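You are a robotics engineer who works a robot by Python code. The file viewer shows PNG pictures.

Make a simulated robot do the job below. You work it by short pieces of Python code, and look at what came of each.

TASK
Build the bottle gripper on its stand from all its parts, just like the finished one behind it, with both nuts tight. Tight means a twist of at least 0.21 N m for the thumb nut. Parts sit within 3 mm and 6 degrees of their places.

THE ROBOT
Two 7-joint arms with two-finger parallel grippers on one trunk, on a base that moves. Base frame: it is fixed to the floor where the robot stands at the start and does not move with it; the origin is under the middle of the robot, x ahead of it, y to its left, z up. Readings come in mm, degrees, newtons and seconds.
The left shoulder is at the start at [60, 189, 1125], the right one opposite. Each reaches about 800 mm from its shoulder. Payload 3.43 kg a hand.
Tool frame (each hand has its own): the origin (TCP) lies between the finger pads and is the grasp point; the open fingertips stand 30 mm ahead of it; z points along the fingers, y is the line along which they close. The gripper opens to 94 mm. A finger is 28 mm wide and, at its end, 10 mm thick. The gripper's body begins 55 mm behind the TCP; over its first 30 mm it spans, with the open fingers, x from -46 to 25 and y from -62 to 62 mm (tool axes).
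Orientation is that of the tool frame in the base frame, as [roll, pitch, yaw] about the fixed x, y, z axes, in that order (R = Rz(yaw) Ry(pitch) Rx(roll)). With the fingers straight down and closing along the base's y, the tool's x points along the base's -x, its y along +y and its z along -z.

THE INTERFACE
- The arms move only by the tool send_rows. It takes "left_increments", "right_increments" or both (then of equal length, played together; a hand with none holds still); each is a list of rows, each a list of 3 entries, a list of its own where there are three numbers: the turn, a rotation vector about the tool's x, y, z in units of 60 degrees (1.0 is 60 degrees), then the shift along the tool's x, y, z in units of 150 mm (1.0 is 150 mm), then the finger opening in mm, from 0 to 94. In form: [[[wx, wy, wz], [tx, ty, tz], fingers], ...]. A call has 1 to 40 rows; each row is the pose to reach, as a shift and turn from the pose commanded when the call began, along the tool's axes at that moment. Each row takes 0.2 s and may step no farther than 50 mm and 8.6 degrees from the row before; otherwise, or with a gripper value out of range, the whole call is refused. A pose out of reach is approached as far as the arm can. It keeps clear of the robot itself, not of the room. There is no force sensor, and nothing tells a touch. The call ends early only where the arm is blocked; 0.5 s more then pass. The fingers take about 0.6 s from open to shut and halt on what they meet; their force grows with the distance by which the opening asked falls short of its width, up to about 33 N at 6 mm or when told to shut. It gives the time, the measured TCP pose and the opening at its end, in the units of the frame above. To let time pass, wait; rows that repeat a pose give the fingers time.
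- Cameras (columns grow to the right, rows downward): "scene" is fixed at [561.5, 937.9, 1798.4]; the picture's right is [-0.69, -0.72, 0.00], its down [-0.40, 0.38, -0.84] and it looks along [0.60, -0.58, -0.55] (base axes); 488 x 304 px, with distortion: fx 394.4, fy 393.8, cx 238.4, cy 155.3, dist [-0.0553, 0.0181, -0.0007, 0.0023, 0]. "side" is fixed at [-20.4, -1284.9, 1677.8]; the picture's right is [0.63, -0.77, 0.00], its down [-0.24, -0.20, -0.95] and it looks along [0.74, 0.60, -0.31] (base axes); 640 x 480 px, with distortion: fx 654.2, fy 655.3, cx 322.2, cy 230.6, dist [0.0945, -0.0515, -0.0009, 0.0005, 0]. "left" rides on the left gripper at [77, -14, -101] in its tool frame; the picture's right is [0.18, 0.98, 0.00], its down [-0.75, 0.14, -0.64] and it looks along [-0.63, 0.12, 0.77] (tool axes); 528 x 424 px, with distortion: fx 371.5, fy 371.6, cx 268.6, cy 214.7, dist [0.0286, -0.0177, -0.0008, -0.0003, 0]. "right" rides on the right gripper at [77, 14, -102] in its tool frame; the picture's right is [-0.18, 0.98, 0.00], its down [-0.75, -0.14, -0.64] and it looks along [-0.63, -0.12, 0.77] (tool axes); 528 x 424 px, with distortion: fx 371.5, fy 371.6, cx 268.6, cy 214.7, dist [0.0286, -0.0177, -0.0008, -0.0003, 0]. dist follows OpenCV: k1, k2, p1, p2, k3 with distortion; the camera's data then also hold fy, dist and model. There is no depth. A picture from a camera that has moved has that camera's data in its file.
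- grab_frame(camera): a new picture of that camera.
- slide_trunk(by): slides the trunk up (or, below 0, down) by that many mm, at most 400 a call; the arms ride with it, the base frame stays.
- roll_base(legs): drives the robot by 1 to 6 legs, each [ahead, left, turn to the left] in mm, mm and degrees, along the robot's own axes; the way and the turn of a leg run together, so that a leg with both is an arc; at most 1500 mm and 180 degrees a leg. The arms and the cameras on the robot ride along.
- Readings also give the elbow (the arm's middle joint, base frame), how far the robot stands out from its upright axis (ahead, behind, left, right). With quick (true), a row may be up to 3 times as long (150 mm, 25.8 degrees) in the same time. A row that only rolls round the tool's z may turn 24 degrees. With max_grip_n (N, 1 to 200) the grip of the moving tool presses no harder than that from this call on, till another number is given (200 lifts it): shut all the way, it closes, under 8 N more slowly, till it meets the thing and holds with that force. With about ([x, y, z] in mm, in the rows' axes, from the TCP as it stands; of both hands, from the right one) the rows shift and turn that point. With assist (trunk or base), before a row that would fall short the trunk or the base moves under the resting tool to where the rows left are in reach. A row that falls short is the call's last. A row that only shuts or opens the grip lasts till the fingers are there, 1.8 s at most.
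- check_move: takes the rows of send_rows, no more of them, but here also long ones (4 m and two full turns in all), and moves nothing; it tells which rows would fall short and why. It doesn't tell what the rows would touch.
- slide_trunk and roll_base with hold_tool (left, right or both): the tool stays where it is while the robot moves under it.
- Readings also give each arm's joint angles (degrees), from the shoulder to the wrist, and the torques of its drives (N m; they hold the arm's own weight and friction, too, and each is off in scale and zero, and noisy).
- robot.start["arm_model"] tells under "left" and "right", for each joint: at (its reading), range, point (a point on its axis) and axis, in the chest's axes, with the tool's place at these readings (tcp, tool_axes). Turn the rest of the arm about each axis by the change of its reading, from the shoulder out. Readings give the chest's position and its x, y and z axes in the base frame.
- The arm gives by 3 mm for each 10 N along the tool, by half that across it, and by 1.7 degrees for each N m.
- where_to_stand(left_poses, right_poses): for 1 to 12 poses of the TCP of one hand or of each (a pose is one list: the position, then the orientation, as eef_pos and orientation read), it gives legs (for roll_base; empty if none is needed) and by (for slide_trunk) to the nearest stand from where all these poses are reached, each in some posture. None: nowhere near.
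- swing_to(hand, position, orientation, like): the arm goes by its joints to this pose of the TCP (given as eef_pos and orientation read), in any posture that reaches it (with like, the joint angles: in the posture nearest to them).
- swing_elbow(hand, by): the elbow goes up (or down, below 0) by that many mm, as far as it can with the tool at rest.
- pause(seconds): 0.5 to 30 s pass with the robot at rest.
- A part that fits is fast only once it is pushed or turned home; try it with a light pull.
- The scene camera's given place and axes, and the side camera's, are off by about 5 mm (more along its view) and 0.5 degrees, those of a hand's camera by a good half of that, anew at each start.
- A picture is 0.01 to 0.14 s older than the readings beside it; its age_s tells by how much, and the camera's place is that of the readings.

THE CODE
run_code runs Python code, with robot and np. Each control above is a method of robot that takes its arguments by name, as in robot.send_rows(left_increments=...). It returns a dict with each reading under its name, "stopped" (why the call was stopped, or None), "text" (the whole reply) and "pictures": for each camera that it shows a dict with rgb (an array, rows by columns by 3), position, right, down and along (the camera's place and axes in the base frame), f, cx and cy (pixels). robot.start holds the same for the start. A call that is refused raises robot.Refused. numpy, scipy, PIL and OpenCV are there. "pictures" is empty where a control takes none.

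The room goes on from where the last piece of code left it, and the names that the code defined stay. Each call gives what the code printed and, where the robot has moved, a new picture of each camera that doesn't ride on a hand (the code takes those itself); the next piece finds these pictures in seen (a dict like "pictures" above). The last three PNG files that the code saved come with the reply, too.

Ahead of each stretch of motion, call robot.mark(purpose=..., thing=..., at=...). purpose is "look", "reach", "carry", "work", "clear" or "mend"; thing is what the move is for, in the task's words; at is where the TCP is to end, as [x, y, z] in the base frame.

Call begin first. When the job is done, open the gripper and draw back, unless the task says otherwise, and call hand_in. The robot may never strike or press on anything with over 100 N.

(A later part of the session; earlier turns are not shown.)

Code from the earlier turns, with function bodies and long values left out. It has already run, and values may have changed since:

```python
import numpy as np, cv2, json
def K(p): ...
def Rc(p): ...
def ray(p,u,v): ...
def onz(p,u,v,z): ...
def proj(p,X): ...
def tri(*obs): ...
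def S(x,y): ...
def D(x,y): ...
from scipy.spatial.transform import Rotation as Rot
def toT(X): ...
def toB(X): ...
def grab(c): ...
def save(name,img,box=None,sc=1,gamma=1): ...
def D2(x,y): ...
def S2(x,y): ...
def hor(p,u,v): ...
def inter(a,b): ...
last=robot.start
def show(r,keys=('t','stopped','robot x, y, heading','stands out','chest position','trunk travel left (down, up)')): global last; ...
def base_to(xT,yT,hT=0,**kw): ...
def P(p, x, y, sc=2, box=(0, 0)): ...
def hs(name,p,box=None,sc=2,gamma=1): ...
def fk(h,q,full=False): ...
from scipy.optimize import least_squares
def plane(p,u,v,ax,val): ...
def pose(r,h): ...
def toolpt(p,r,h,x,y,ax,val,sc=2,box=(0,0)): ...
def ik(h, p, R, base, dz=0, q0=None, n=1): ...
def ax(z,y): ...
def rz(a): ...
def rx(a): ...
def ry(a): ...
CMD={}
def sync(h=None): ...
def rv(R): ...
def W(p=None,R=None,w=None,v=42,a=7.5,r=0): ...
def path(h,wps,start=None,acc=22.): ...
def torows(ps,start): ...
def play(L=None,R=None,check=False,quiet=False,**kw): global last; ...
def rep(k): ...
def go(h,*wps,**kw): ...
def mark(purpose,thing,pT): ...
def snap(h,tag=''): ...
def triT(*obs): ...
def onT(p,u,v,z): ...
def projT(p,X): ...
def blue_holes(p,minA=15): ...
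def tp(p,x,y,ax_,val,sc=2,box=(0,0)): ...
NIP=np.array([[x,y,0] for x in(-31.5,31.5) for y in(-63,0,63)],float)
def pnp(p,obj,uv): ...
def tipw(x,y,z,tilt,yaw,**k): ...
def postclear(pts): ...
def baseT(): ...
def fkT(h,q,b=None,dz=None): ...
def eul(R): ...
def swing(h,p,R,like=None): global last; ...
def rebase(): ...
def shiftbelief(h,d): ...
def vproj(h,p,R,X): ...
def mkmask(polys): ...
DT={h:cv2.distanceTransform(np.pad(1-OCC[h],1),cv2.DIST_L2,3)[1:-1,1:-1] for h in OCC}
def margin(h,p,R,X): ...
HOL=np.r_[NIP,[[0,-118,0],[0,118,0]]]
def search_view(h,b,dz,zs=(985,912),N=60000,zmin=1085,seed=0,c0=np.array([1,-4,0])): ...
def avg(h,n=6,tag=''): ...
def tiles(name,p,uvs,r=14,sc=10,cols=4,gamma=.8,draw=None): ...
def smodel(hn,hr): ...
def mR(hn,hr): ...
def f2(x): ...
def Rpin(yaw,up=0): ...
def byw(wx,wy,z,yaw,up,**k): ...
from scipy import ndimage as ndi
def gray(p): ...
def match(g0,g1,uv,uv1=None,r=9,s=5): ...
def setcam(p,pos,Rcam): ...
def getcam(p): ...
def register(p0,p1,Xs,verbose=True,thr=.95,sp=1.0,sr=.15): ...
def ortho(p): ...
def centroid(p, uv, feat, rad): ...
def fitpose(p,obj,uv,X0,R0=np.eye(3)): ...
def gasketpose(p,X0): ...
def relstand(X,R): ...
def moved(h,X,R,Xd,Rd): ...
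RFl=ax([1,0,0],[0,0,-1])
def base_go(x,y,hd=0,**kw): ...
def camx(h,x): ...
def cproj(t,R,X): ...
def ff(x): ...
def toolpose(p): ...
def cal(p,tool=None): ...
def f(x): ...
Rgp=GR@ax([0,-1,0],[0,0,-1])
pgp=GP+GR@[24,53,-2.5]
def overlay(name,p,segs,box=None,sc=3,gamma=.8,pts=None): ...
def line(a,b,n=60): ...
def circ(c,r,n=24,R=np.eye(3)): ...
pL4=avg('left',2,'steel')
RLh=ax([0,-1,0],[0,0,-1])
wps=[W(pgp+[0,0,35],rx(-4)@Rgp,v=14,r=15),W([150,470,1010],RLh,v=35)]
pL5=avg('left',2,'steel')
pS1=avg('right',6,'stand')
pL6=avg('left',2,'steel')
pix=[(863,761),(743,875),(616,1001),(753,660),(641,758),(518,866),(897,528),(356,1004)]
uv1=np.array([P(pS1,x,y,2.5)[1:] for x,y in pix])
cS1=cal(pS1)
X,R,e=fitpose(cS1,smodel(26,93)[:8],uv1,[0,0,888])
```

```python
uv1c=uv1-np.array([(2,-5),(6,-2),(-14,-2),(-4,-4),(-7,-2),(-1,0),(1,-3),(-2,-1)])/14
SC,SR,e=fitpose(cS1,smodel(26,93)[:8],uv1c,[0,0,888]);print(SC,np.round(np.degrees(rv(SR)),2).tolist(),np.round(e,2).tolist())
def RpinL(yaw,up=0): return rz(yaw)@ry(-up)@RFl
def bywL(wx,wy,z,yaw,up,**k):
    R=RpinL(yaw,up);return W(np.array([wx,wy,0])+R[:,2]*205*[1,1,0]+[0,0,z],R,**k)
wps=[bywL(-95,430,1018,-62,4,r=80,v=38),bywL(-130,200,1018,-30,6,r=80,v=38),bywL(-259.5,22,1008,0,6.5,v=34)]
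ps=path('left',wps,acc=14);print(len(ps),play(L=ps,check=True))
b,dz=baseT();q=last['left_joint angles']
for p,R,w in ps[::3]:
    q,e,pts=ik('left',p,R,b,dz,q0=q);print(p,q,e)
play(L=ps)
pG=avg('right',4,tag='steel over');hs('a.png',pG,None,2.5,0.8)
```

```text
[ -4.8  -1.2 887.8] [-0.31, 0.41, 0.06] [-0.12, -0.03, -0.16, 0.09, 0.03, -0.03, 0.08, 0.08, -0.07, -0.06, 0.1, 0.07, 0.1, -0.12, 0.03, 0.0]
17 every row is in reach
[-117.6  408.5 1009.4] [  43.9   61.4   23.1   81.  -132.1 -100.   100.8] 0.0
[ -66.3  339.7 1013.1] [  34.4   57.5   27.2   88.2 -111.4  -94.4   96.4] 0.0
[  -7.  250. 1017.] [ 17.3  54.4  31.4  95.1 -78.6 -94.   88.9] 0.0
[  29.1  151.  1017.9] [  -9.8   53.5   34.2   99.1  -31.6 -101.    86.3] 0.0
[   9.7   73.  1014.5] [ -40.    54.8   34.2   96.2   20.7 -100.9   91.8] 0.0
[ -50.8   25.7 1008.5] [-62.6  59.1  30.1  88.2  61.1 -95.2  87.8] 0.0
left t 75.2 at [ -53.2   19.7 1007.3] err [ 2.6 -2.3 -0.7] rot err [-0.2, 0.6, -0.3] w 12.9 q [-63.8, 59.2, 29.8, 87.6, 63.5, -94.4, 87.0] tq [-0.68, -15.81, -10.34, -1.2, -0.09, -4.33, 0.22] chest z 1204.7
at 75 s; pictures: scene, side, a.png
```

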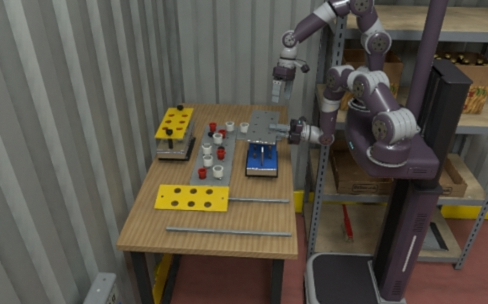

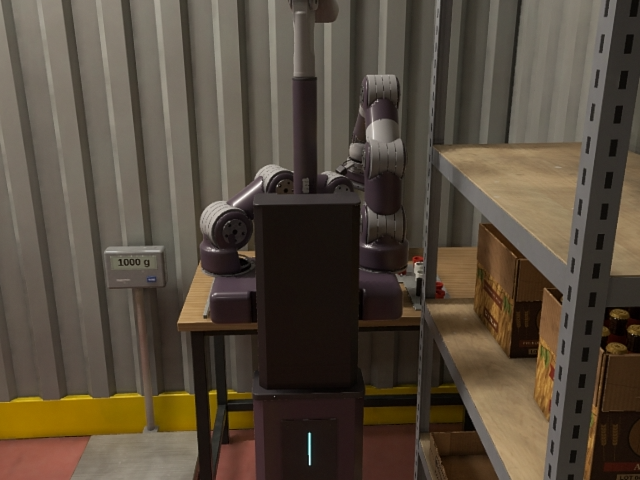

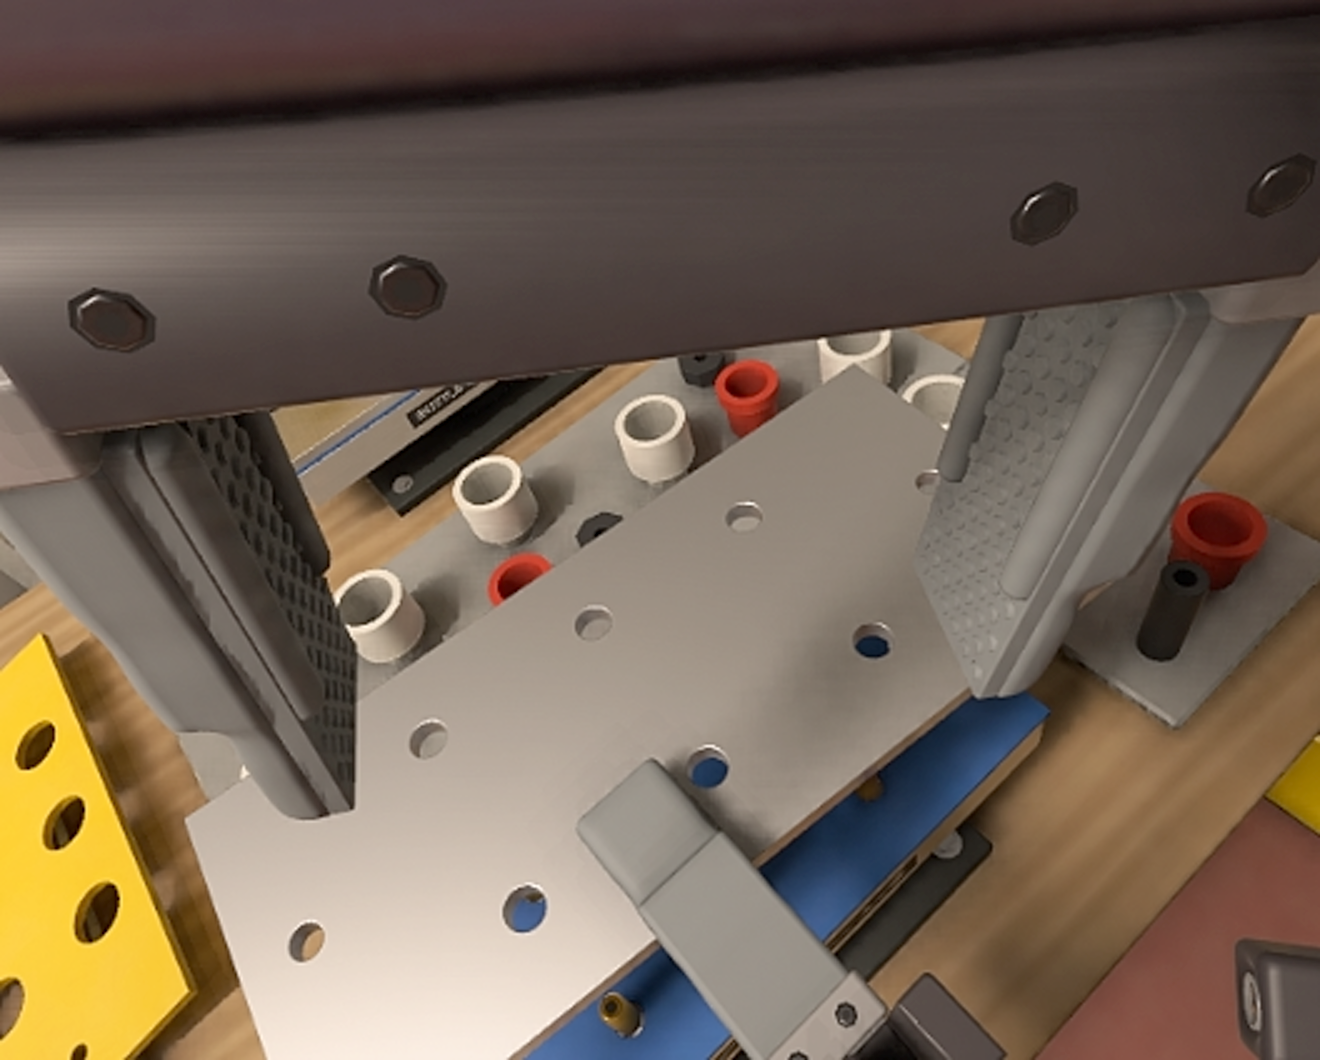

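```python
def lab(p,sig=.6):
    im=p['rgb'].astype(np.float32);return np.stack([ndi.spline_filter(cv2.GaussianBlur(im[...,i],(0,0),sig)) for i in range(3)],-1)
def findedges(L,uv,nrm,k,pol=None,prior=None):
    s=np.arange(-k-1,k+1.01,.25);Q=uv[:,None,:]+s[None,:,None]*nrm[:,None,:]
    V=np.stack([ndi.map_coordinates(L[...,i],[Q[...,1],Q[...,0]],prefilter=False,mode='nearest') for i in range(3)],-1)
    G=(V[:,4:]-V[:,:-4]);ss=s[2:-2]
    g=np.linalg.norm(G,axis=-1) if pol is None else (G*np.atleast_2d(pol)[:,None,:]).sum(-1)
    gw=g*np.exp(-(ss/(prior or k*1.2))**2/2)[None]
    loc=np.zeros_like(g,bool);loc[:,1:-1]=(g[:,1:-1]>=g[:,:-2])&(g[:,1:-1]>g[:,2:]);j=np.where(loc,gw,-1).argmax(1);j=np.clip(j,1,len(ss)-2);i=np.arange(len(j))
    a,b_,c=g[i,j-1],g[i,j],g[i,j+1];d=np.clip(.5*(a-c)/np.minimum(a-2*b_+c,-1e-9),-1,1)
    return ss[j]+d*.25,np.where(loc[i,j],b_,0)
def edgefit(p,model,x0,ks=(4,2.5,1.5,1.5),prior=None,gmin=5,vis=None,L=None,verbose=False):
    """model(x)->(points,points a little along the normal[,pol])"""
    L=lab(p) if L is None else L;x=np.array(x0,float)
    for k in ks:
        m=model(x);uv=projT(p,m[0]);t=projT(p,m[1])-uv;t/=np.linalg.norm(t,axis=1)[:,None];n=np.c_[t[:,1],-t[:,0]]
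        ok=(uv[:,0]>k+2)&(uv[:,0]<525-k)&(uv[:,1]>k+2)&(uv[:,1]<421-k)
        if vis is not None: ok&=vis(uv)
        d,g=findedges(L,uv,n,k,m[2] if len(m)>2 else None);ok&=g>gmin;tgt=uv+d[:,None]*n;w=np.minimum(g/25,1)**.5
        def f(y):
            r=(((projT(p,model(y)[0])-tgt)*n).sum(1)*w)[ok]/.25
            return r if prior is None else np.r_[r,(y-np.array(x0))/prior]
        o=least_squares(f,x,loss='cauchy',f_scale=max(1,k/1.5));x=o.x
    r=o.fun[:ok.sum()]*.25
    if verbose: print('edges',ok.sum(),'of',len(ok),'med res',np.round(np.median(abs(r)),2),'inl',(abs(r)<.5).sum())
    return x,dict(uv=projT(p,model(x)[0])[ok],tgt=tgt[ok],n=ok.sum(),med=np.median(abs(r)),inl=(abs(r)<.5).sum(),jac=o.jac)
def curves(cs):
    A=[];B=[]
    for c in cs:
        if c[0]=='c':
            _,ctr,r,n=c[:4];t=np.linspace(0,2*np.pi,n,endpoint=False) if len(c)==4 else np.radians(np.linspace(c[4],c[5],n))
            f=lambda t:np.c_[r*np.cos(t),r*np.sin(t),0*t]+ctr;A.append(f(t));B.append(f(t+.02))
        else:
            _,a,b_,n=c;a=np.array(a,float);b_=np.array(b_,float);q=np.linspace(a,b_,n);A.append(q);B.append(q+(b_-a)/np.linalg.norm(b_-a)*.3)
    return np.vstack(A),np.vstack(B)
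def xf(x,Pp): return Pp@Rot.from_rotvec(np.radians(x[3:6])).as_matrix().T+x[:3]
def platemodel(x):
    cs=[('c',c,x[6],28) for c in NIP]+[('c',c,x[7],28) for c in HOL[6:]]
    a,b_=60+x[8],138+x[8]
    cs+=[('l',[a,-135,0],[a,135,0],40),('l',[-a,-135,0],[-a,135,0],40),('l',[-57,b_,0],[57,b_,0],18),('l',[-57,-b_,0],[57,-b_,0],18)]
    A,B=curves(cs);return xf(x,A),xf(x,B)
def visf(h,extra=None):
    def v(uv):
        i=np.clip(uv.round().astype(int),0,[527,423]);ok=DT[h][i[:,1],i[:,0]]>3
        return ok if extra is None else ok&extra(uv)
    return v
def notbehind(p,h2):
    pt,Rt,w=CMD[h2];pt=pt+OFF;c=np.array([[x,y,z] for x in(-19,19) for y in(-24,24) for z in(-90,35)],float)@Rt.T+pt
    hull=cv2.convexHull(projT(p,c).astype(np.float32))
    return lambda uv:np.array([cv2.pointPolygonTest(hull,(float(a),float(b)),False)<0 for a,b in uv])
OFF=np.array([1,-1,0.])
STAT1=np.array([onT(*P(cS1,x,y,2.5),z) for x,y,z in[(404,484,826),(440,405,875),(494,480,872),(653,418,872),(748,380,862),(375,595,872),(40,742,830),(68,820,830),(101,909,830),(195,985,842),(1187,574,880),(1218,515,862),(1176,720,826),(992,845,826),(1265,797,0),(1040,735,865)]])
pGr=register(cS1,pG,STAT1)
pix=[(873,640),(708,767),(525,907),(744,516),(593,623),(428,738),(307,941),(854,365),(186,818)]
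X,R,e=fitpose(pGr,np.r_[NIP,[[0,118,0],[60,-138,0],[60,138,0]]],np.array([P(pG,x,y,2.5)[1:] for x,y in pix]),[0,0,1010]);relstand(X,R);print(np.abs(e).max())
xP,inf=edgefit(pGr,platemodel,[*X,*np.degrees(rv(R)),5.5,5,0],ks=(2,1.5,1.2),vis=visf('right',notbehind(pGr,'left')),verbose=True)
X,R=xP[:3],Rot.from_rotvec(np.radians(xP[3:6])).as_matrix();relstand(X,R);print(xP[6:].round(2).tolist())
tiles('b.png',pG,projT(pGr,xf(xP,HOL)),r=13,sc=13,draw=inf['uv'])
```

```text
reg [1 1 1 1 1 1 1 1 1 1 0 0 0 1 1 0] [0.78, -2.79, -1.73, 0.11, -0.03, 0.04] res 0.38 shift [0.91, -0.66]
centre [-0.18, -7.57, 122.67] rot [0.5, -1.07, -4.69] rod holes [[-9.82, -7.17, 121.54], [9.45, -7.97, 123.79]]
0.6424582663906335
edges 265 of 340 med res 0.15 inl 245
centre [-0.25, -7.11, 122.81] rot [0.27, -1.64, -4.69] rod holes [[-9.89, -6.71, 122.12], [9.38, -7.5, 123.5]]
[6.04, 5.13, -0.21]
at 75 s; pictures: b.png
```

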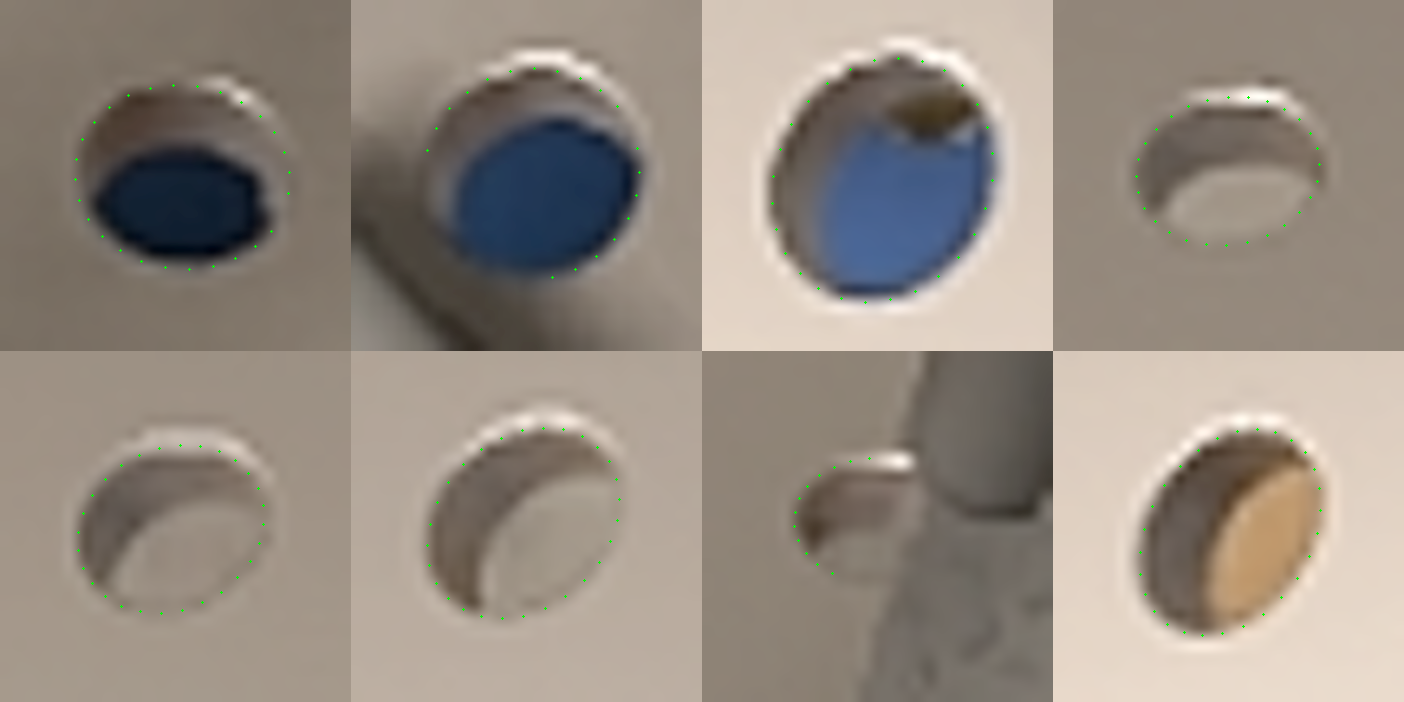

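```python
pL7=avg('left',2,'steel')
im=np.hstack([(255*(p['rgb'][::-1,::-1][120:424,190:330]/255.)**.7).astype(np.uint8) for p in(pL4,pL5,pL6,pL7)])
save('a.png',im,None,2.6)
hs('b.png',pL7,None,2,.7)
print(toT(last['chest position']),last['robot x, y, heading'],last['chest axes']);rep('right')
```

```text
[-470.   144.  1204.7] [1080.4, -337.2, 41.9] [[0.7417, 0.6708, -0.0016], [-0.6708, 0.7417, 0.0013], [0.0021, 0.0001, 1.0]]
right t 75.2 at [ -72.     2.6 1162.9] err [ 1.6 -2.7 -1.3] rot err [0.14, 0.04, -0.0] w 94.0 q [-1.8, 0.0, 18.5, 109.4, 14.9, 46.8, 20.2] tq [-0.12, -8.25, -7.32, -4.08, 0.19, -0.12, -0.02] chest z 1204.7
at 75 s; pictures: a.png, b.png
```

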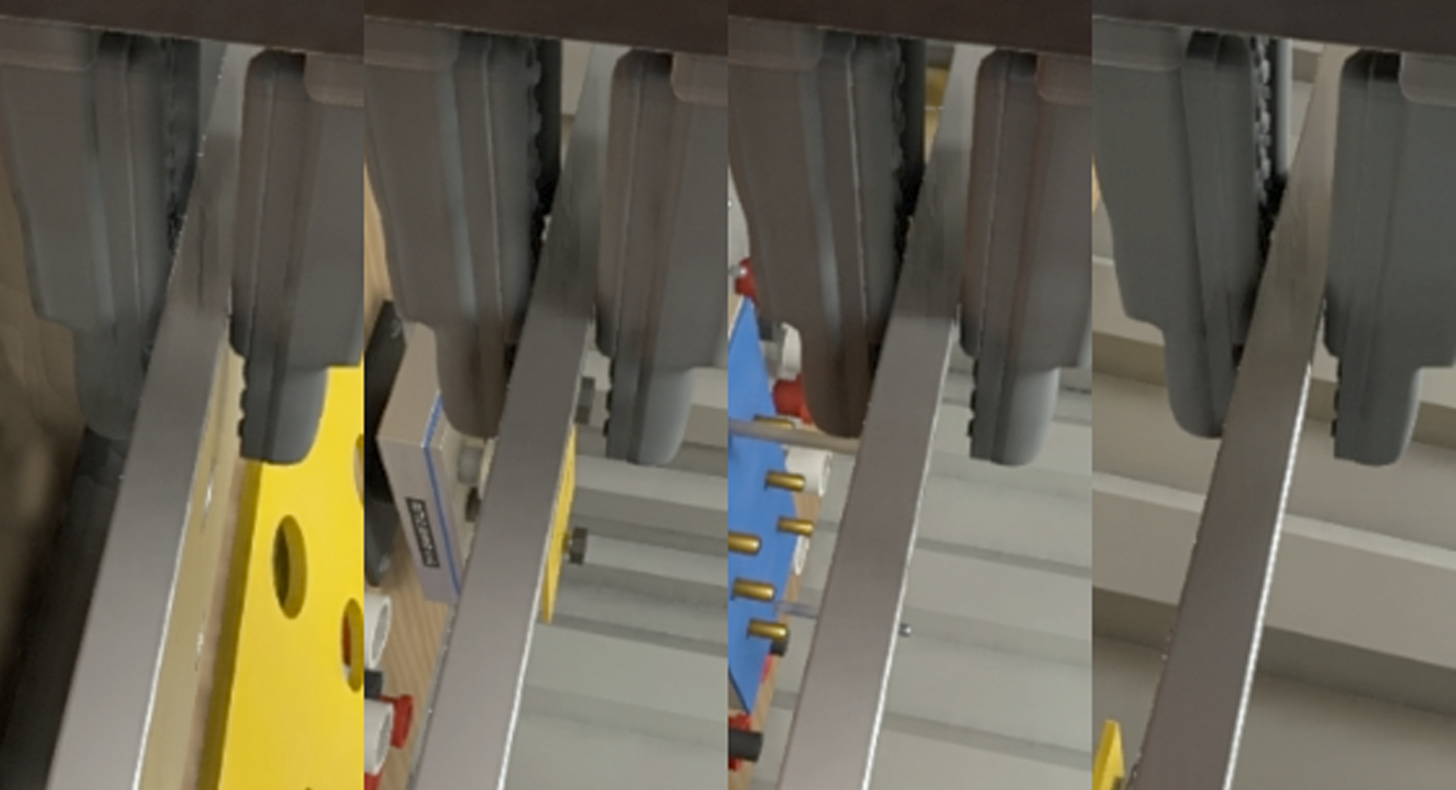

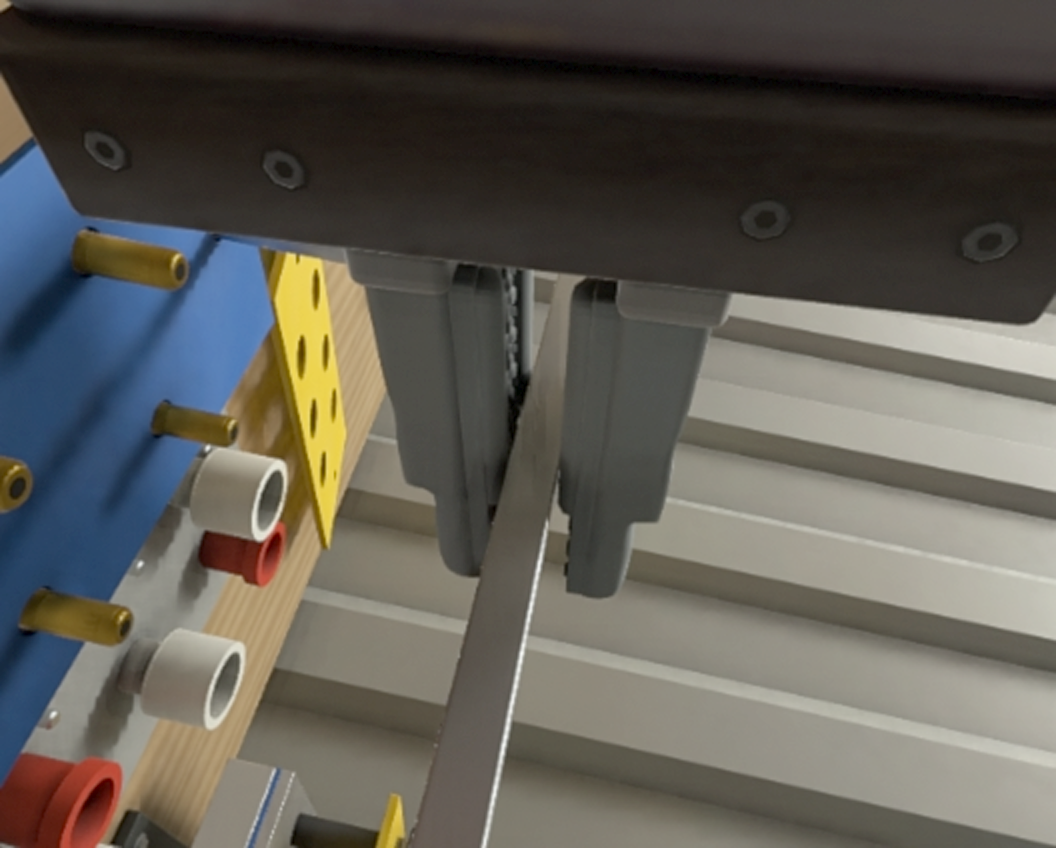

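```python
shiftbelief('left',[2,-1.5,-.7])
pn,Rn_=moved('left',X,R,SC+SR@[0,0,103.5],SR)
go('left',W(pn,Rn_,v=7,a=1.6))
def platepose(ref,STATx,model,x0,h,h2,th=None):
    global pG,pGr,inf
    pG=avg(h,4,tag='plate over');pGr=register(ref,pG,STATx)
    x,inf=edgefit(pGr,model,x0,ks=(4,3,2,1.5,1.2),vis=visf(h,notbehind(pGr,h2)),verbose=True,prior=np.array([5,5,5,3,3,3,.3,.3,.3]))
    X,R=x[:3],Rot.from_rotvec(np.radians(x[3:6])).as_matrix();relstand(X,R);print(x[6:].round(2).tolist())
    hs('a.png',pG,None,2,0.8);tiles('b.png',pG,projT(pGr,xf(x,HOL)),r=13,sc=13,draw=inf['uv']);return X,R,x
X,R,xP=platepose(cS1,STAT1,platemodel,[*(SC+SR@[0,0,103.5]),*np.degrees(rv(SR)),*xP[6:]],'right','left')
```

```text
left t 77.1 at [-56.3  25.7 990.5] err [-0.4  2.3  1.2] rot err [0.09, -0.27, -0.38] w 12.9 q [-64.9, 62.8, 28.7, 83.5, 69.1, -93.4, 85.5] tq [-0.43, -16.28, -10.15, -1.55, -0.16, -4.49, 0.21] chest z 1204.7
reg [1 1 1 1 1 1 1 1 1 1 0 1 0 1 1 1] [0.56, -2.73, -1.67, 0.11, -0.04, 0.02] res 0.38 shift [0.8, -0.65]
edges 272 of 340 med res 0.14 inl 254
centre [-0.14, 1.87, 104.34] rot [0.33, -0.8, -0.01] rod holes [[-0.17, 1.87, 103.67], [-0.12, 1.87, 105.01]]
[6.08, 5.13, -0.19]
at 77 s; pictures: scene, side, a.png, b.png
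```

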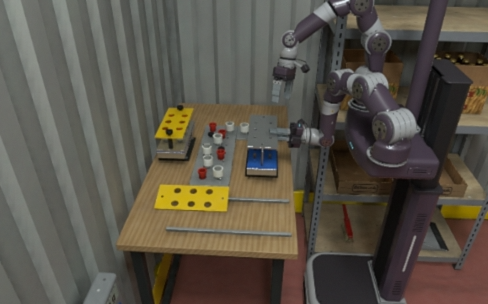

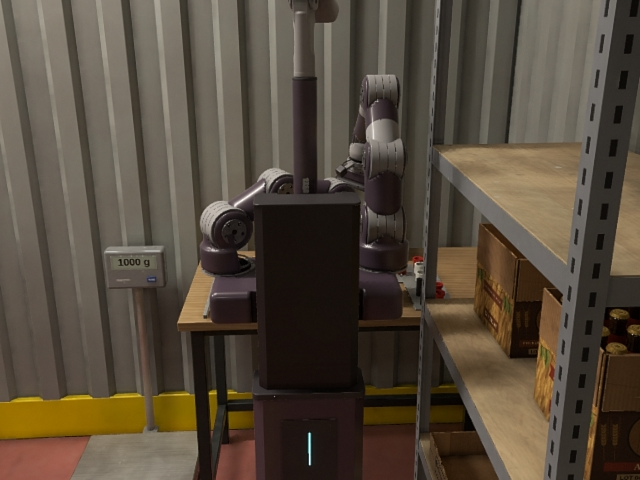

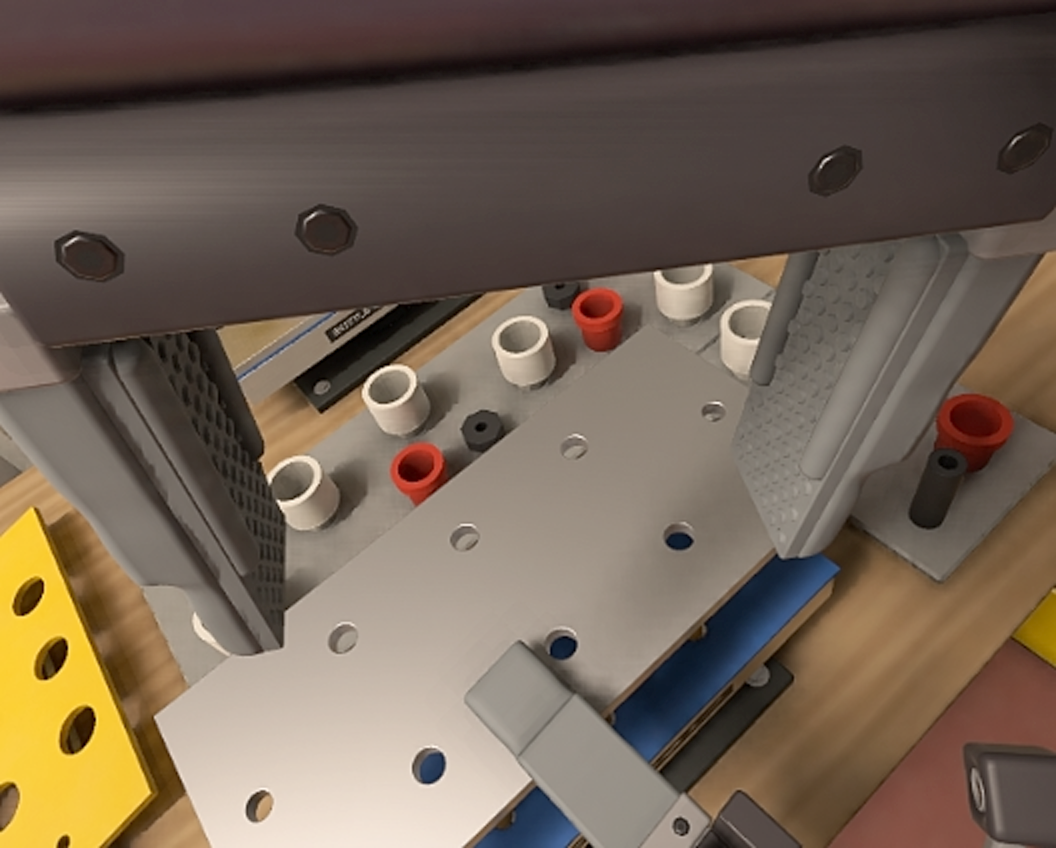

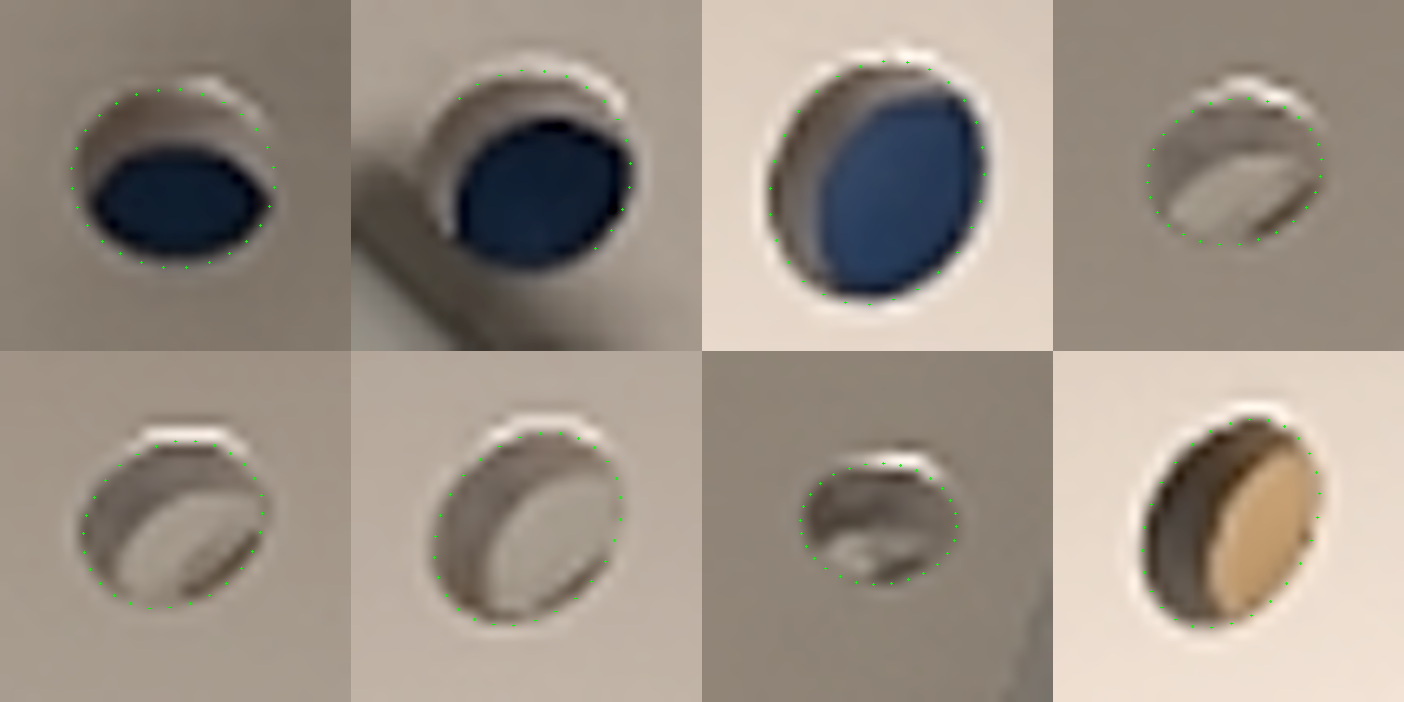

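```python
pn,Rn_=moved('left',X,R,SC+SR@[0,0,102.5],SR)
go('left',W(pn,Rn_,v=3,a=1))
X,R,xP=platepose(cS1,STAT1,platemodel,[*(SC+SR@[0,0,102.5]),*np.degrees(rv(SR)),*xP[6:]],'right','left')
```

```text
left t 78.0 at [-54.8  22.8 989.4] err [1.  1.4 1.3] rot err [0.27, -0.47, 0.2] w 12.9 q [-65.2, 63.0, 28.3, 83.0, 69.9, -92.5, 84.9] tq [-0.11, -16.07, -9.99, -1.42, -0.27, -4.49, 0.28] chest z 1204.7
reg [1 1 1 1 1 1 1 1 1 1 0 1 0 1 1 1] [0.55, -2.63, -1.66, 0.1, -0.05, 0.02] res 0.4 shift [0.77, -0.67]
edges 272 of 340 med res 0.13 inl 250
centre [0.48, 0.48, 102.33] rot [0.14, -0.2, 0.51] rod holes [[1.53, 0.48, 102.05], [-0.57, 0.47, 102.61]]
[6.07, 5.13, -0.21]
at 78 s; pictures: scene, side, a.png, b.png
```

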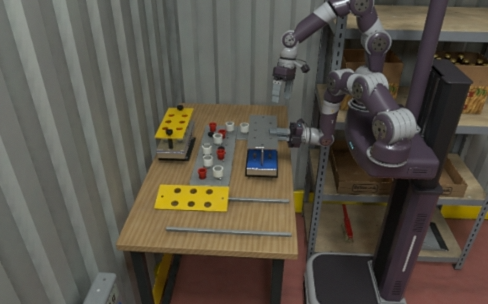

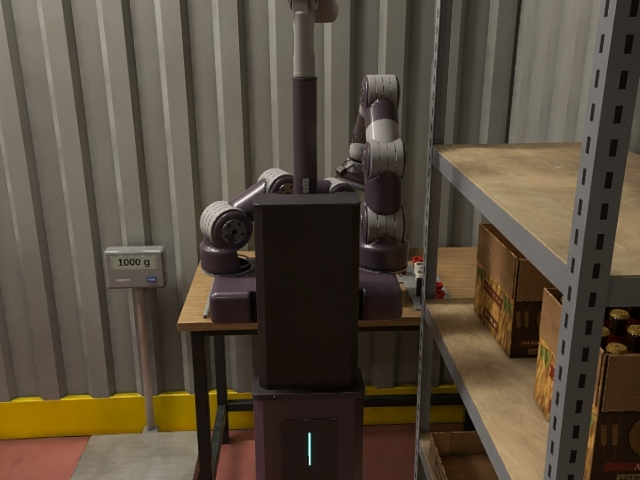

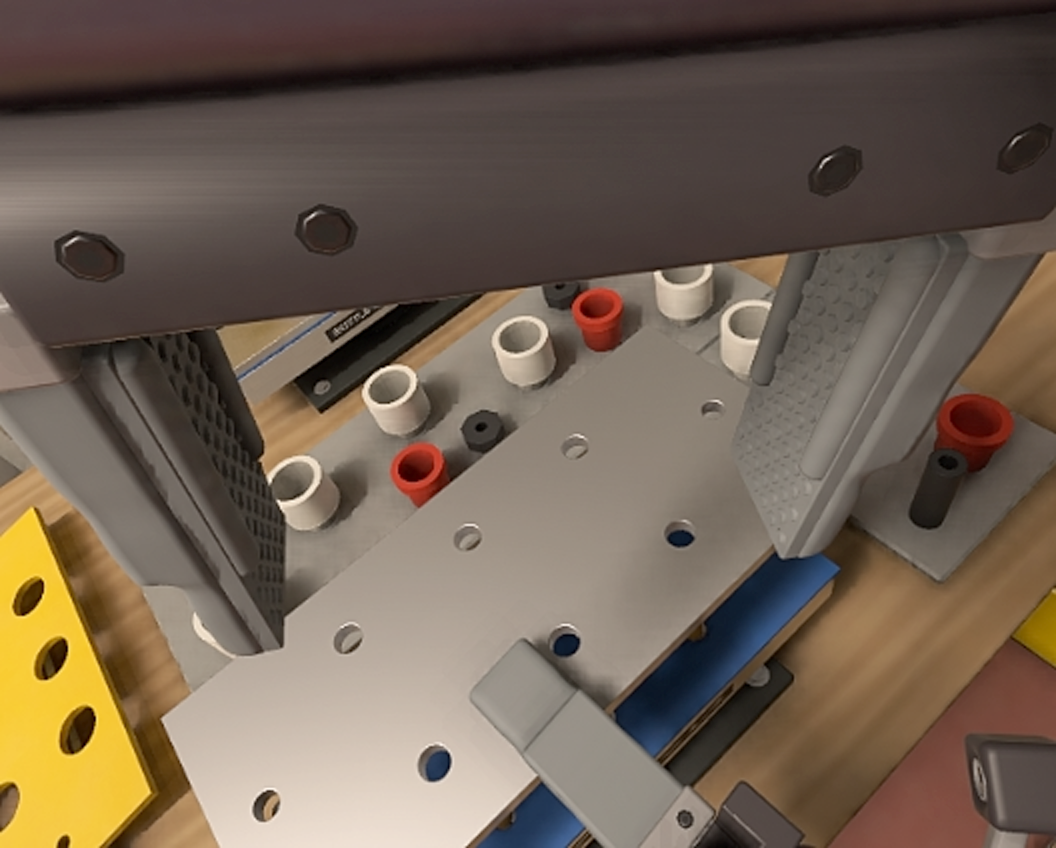

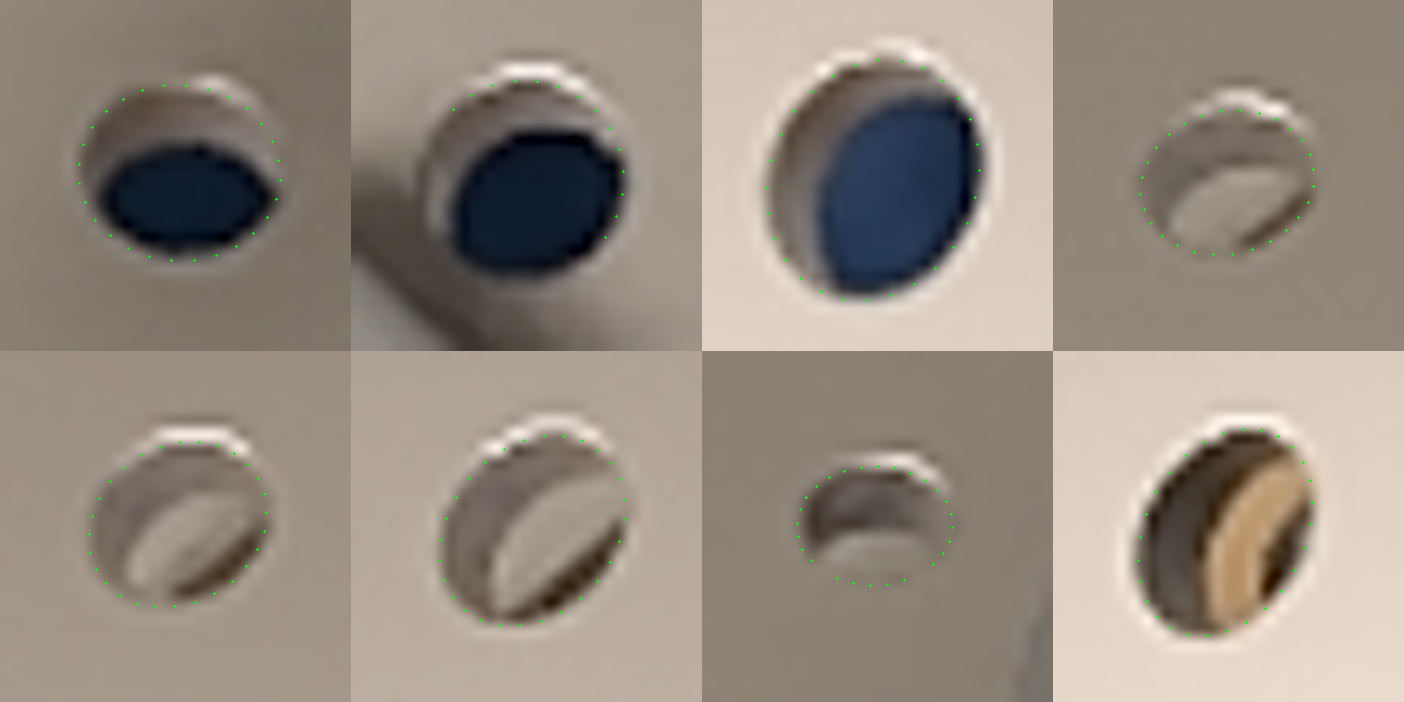

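```python
Rd=Rot.from_rotvec(.25*rv(R@SR.T)).as_matrix()@SR
pn,Rn_=moved('left',X,R,SC+SR@[0.1,0.1,101.3],Rd)
go('left',W(pn,Rn_,v=2,a=.5))
X,R,xP=platepose(cS1,STAT1,platemodel,[*(SC+SR@[0,0,101.5]),*np.degrees(rv(SR)),*xP[6:]],'right','left')
```

```text
left t 78.3 at [-56.9  22.7 987.3] err [-0.8  1.3  0.2] rot err [0.25, -0.33, -0.12] w 12.9 q [-65.1, 62.7, 28.6, 83.4, 69.3, -92.4, 85.4] tq [-0.08, -16.83, -9.78, -1.13, -0.26, -4.33, 0.29] chest z 1204.7
reg [1 1 1 1 1 1 1 1 1 1 0 1 0 1 1 1] [0.5, -2.75, -1.69, 0.11, -0.05, 0.02] res 0.46 shift [0.85, -0.69]
edges 274 of 340 med res 0.12 inl 268
centre [0.24, -0.01, 101.74] rot [0.01, -0.09, 0.06] rod holes [[0.35, -0.01, 101.72], [0.12, -0.01, 101.77]]
[6.04, 5.11, -0.22]
at 78 s; pictures: scene, side, a.png, b.png
```

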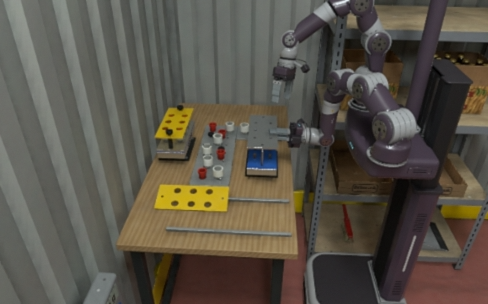

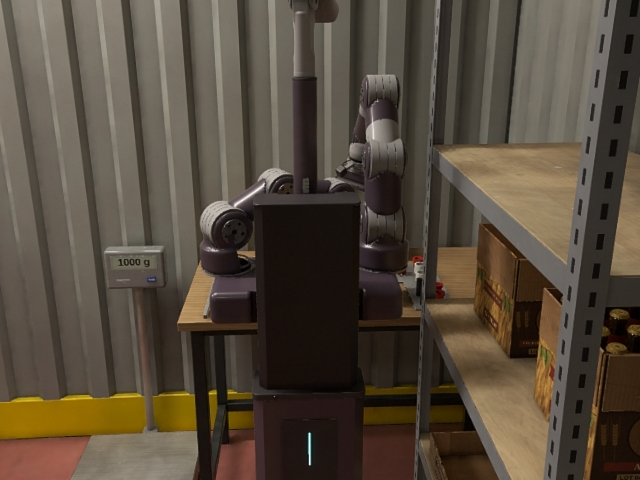

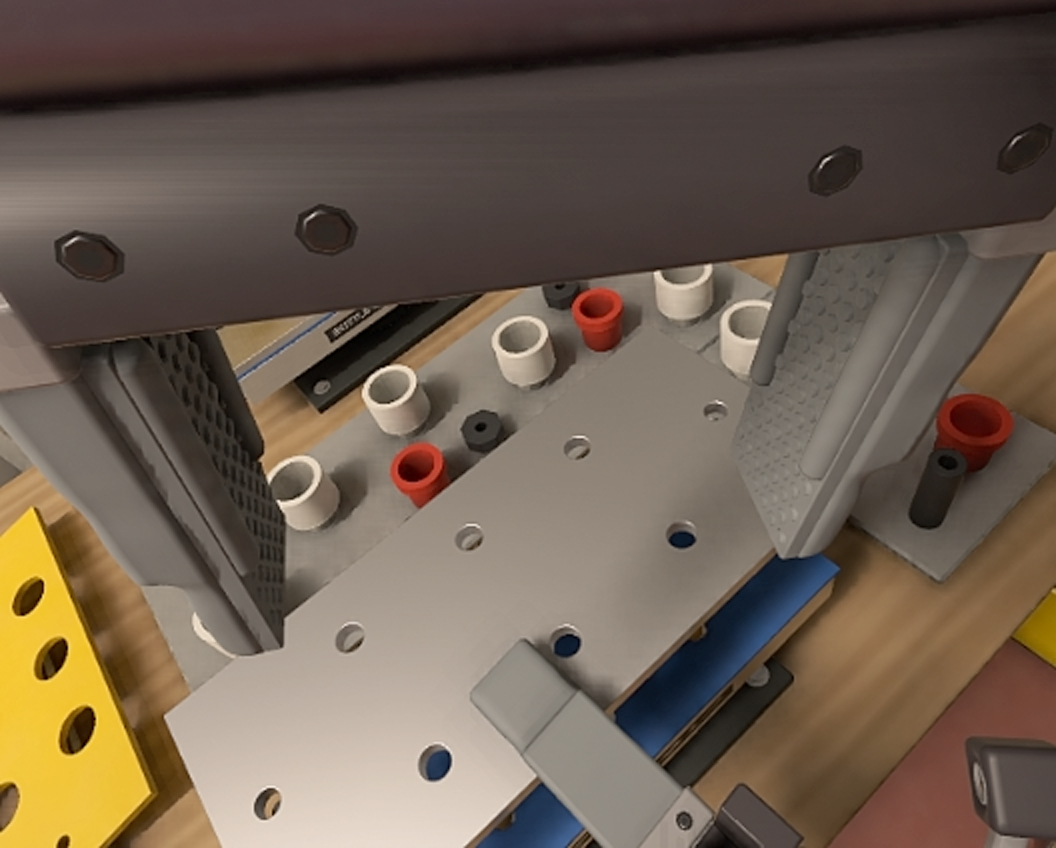

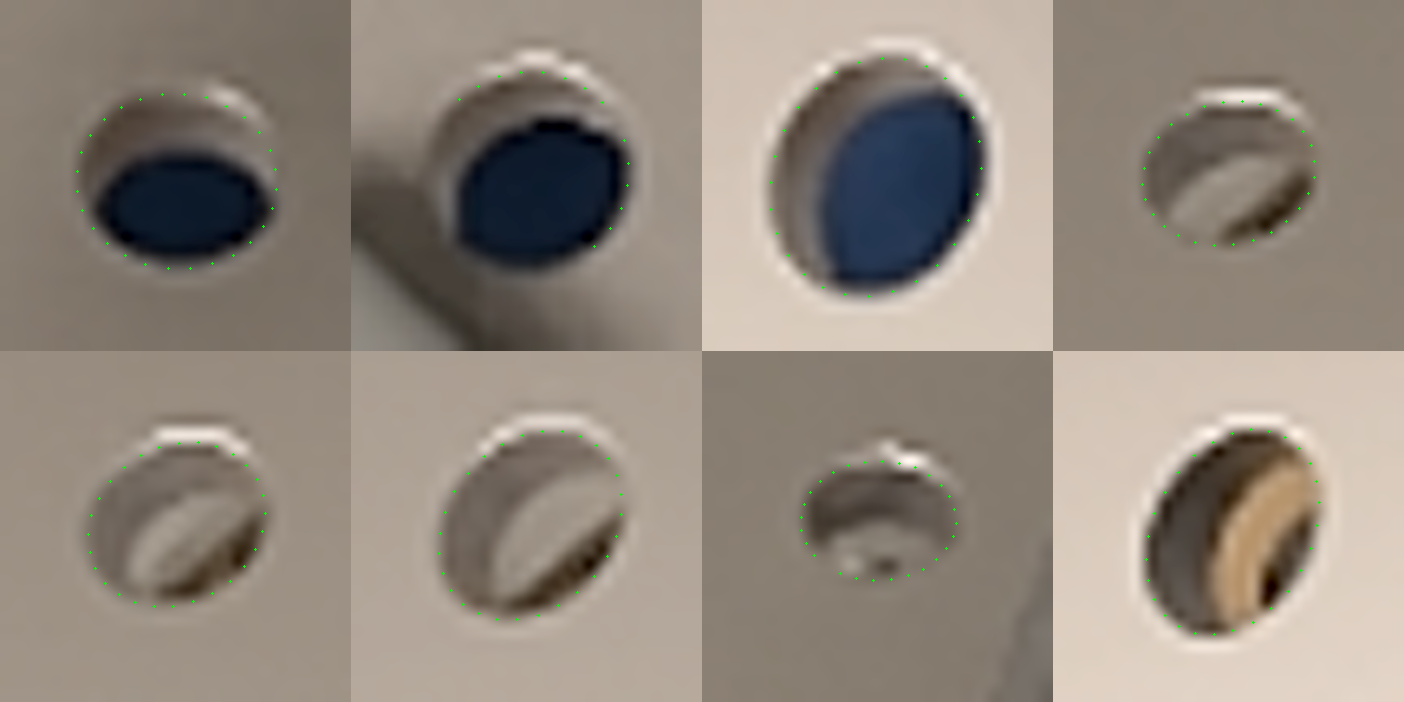

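```python
go('left',W(CMD['left'][0]+[-0.15,0,-15],v=4))
X,R,xP=platepose(cS1,STAT1,platemodel,[*(SC+SR@[0,0,87]),*np.degrees(rv(SR)),*xP[6:]],'right','left')
```

```text
left t 79.5 at [-56.4  22.5 972.3] err [-0.2  1.1  0.2] rot err [0.02, -0.05, -0.02] w 12.9 q [-65.1, 65.5, 28.5, 81.0, 69.4, -92.3, 85.8] tq [-0.6, -16.25, -10.39, -1.44, -0.19, -4.45, 0.22] chest z 1204.7
reg [1 1 1 1 1 1 1 1 1 1 0 0 0 1 1 1] [0.63, -2.79, -1.72, 0.11, -0.05, 0.03] res 0.41 shift [0.86, -0.75]
edges 273 of 340 med res 0.16 inl 244
centre [0.0, -0.27, 86.64] rot [-0.26, 0.4, -0.07] rod holes [[-0.14, -0.27, 87.18], [0.15, -0.27, 86.09]]
[6.06, 5.14, -0.17]
at 79 s; pictures: scene, side, a.png, b.png
```

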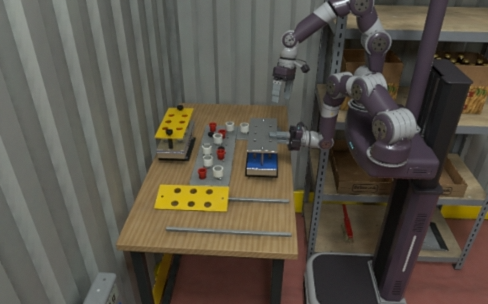

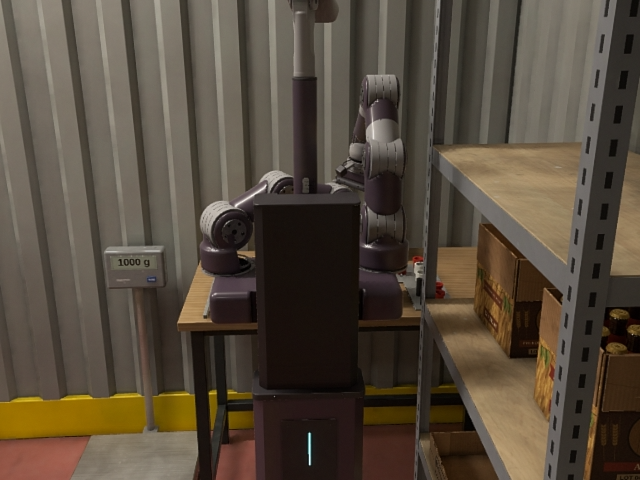

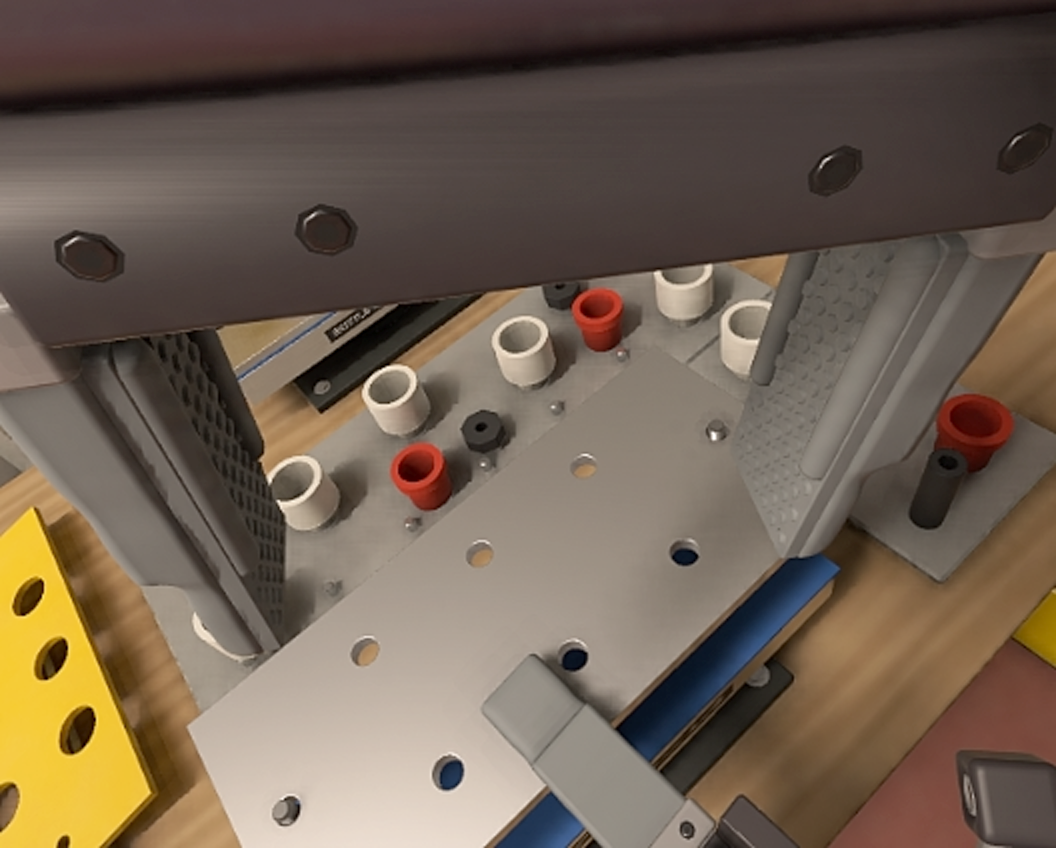

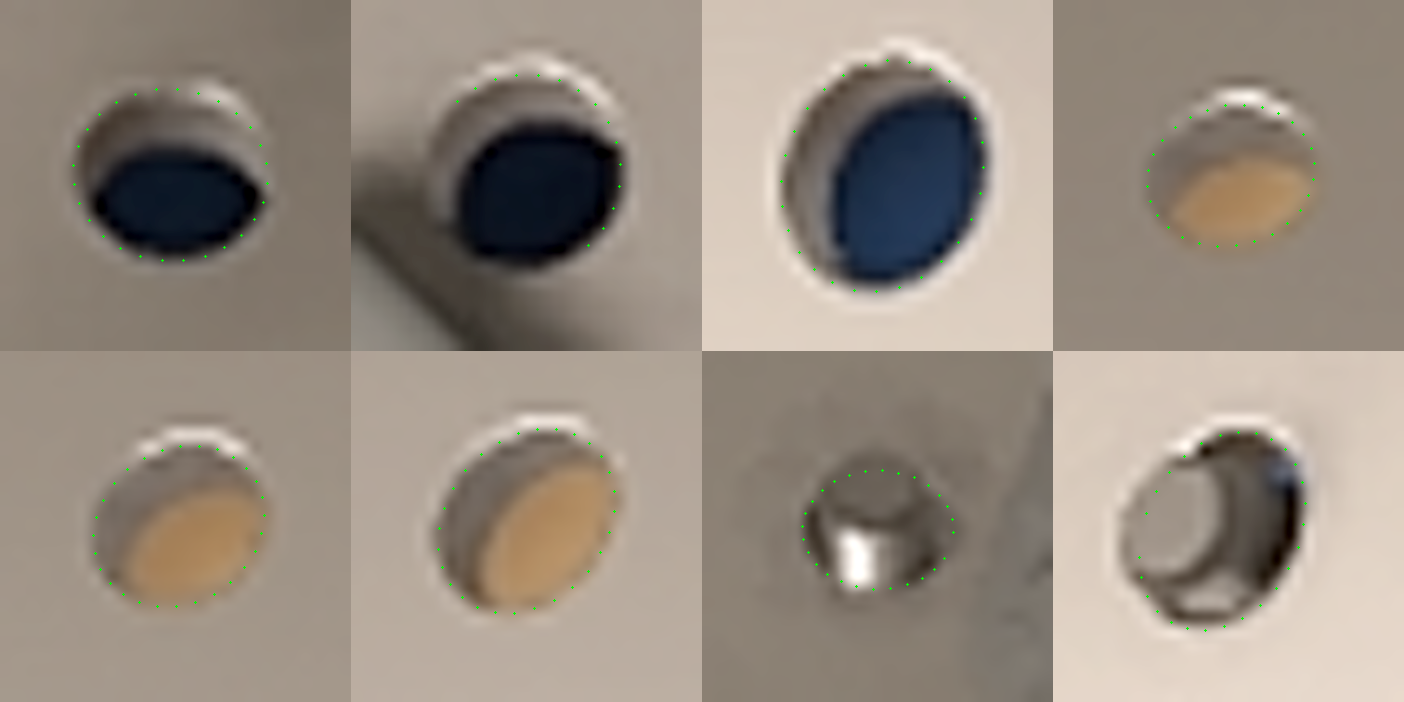

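```python
go('left',W(CMD['left'][0]+[0,0.2,-46],v=14,r=5),W(CMD['left'][0]+[0,0.2,-59],v=5))
X,R,xP=platepose(cS1,STAT1,platemodel,[*(SC+SR@[0,0,28]),*np.degrees(rv(SR)),*xP[6:]],'right','left')
pL8=avg('left',2,'steel');hs('c.png',pL8,None,2,.7)
```

```text
left t 81.3 at [-56.8  22.4 913.4] err [-0.6  0.8  0.3] rot err [0.02, -0.05, 0.08] w 12.9 q [-65.2, 77.4, 27.0, 70.5, 69.5, -92.3, 85.6] tq [-0.68, -14.53, -7.65, -0.69, -0.3, -2.29, 0.25] chest z 1204.7
reg [1 1 1 1 1 1 1 1 1 1 1 1 1 1 1 0] [0.13, -2.57, -1.29, 0.09, -0.05, 0.04] res 0.23 shift [0.7, -0.59]
edges 266 of 340 med res 0.1 inl 259
centre [-0.99, -0.11, 28.59] rot [-0.31, 0.18, -0.05] rod holes [[-1.09, -0.11, 29.23], [-0.89, -0.11, 27.96]]
[6.02, 5.1, -0.23]
at 81 s; pictures: scene, side, a.png, b.png, c.png
```

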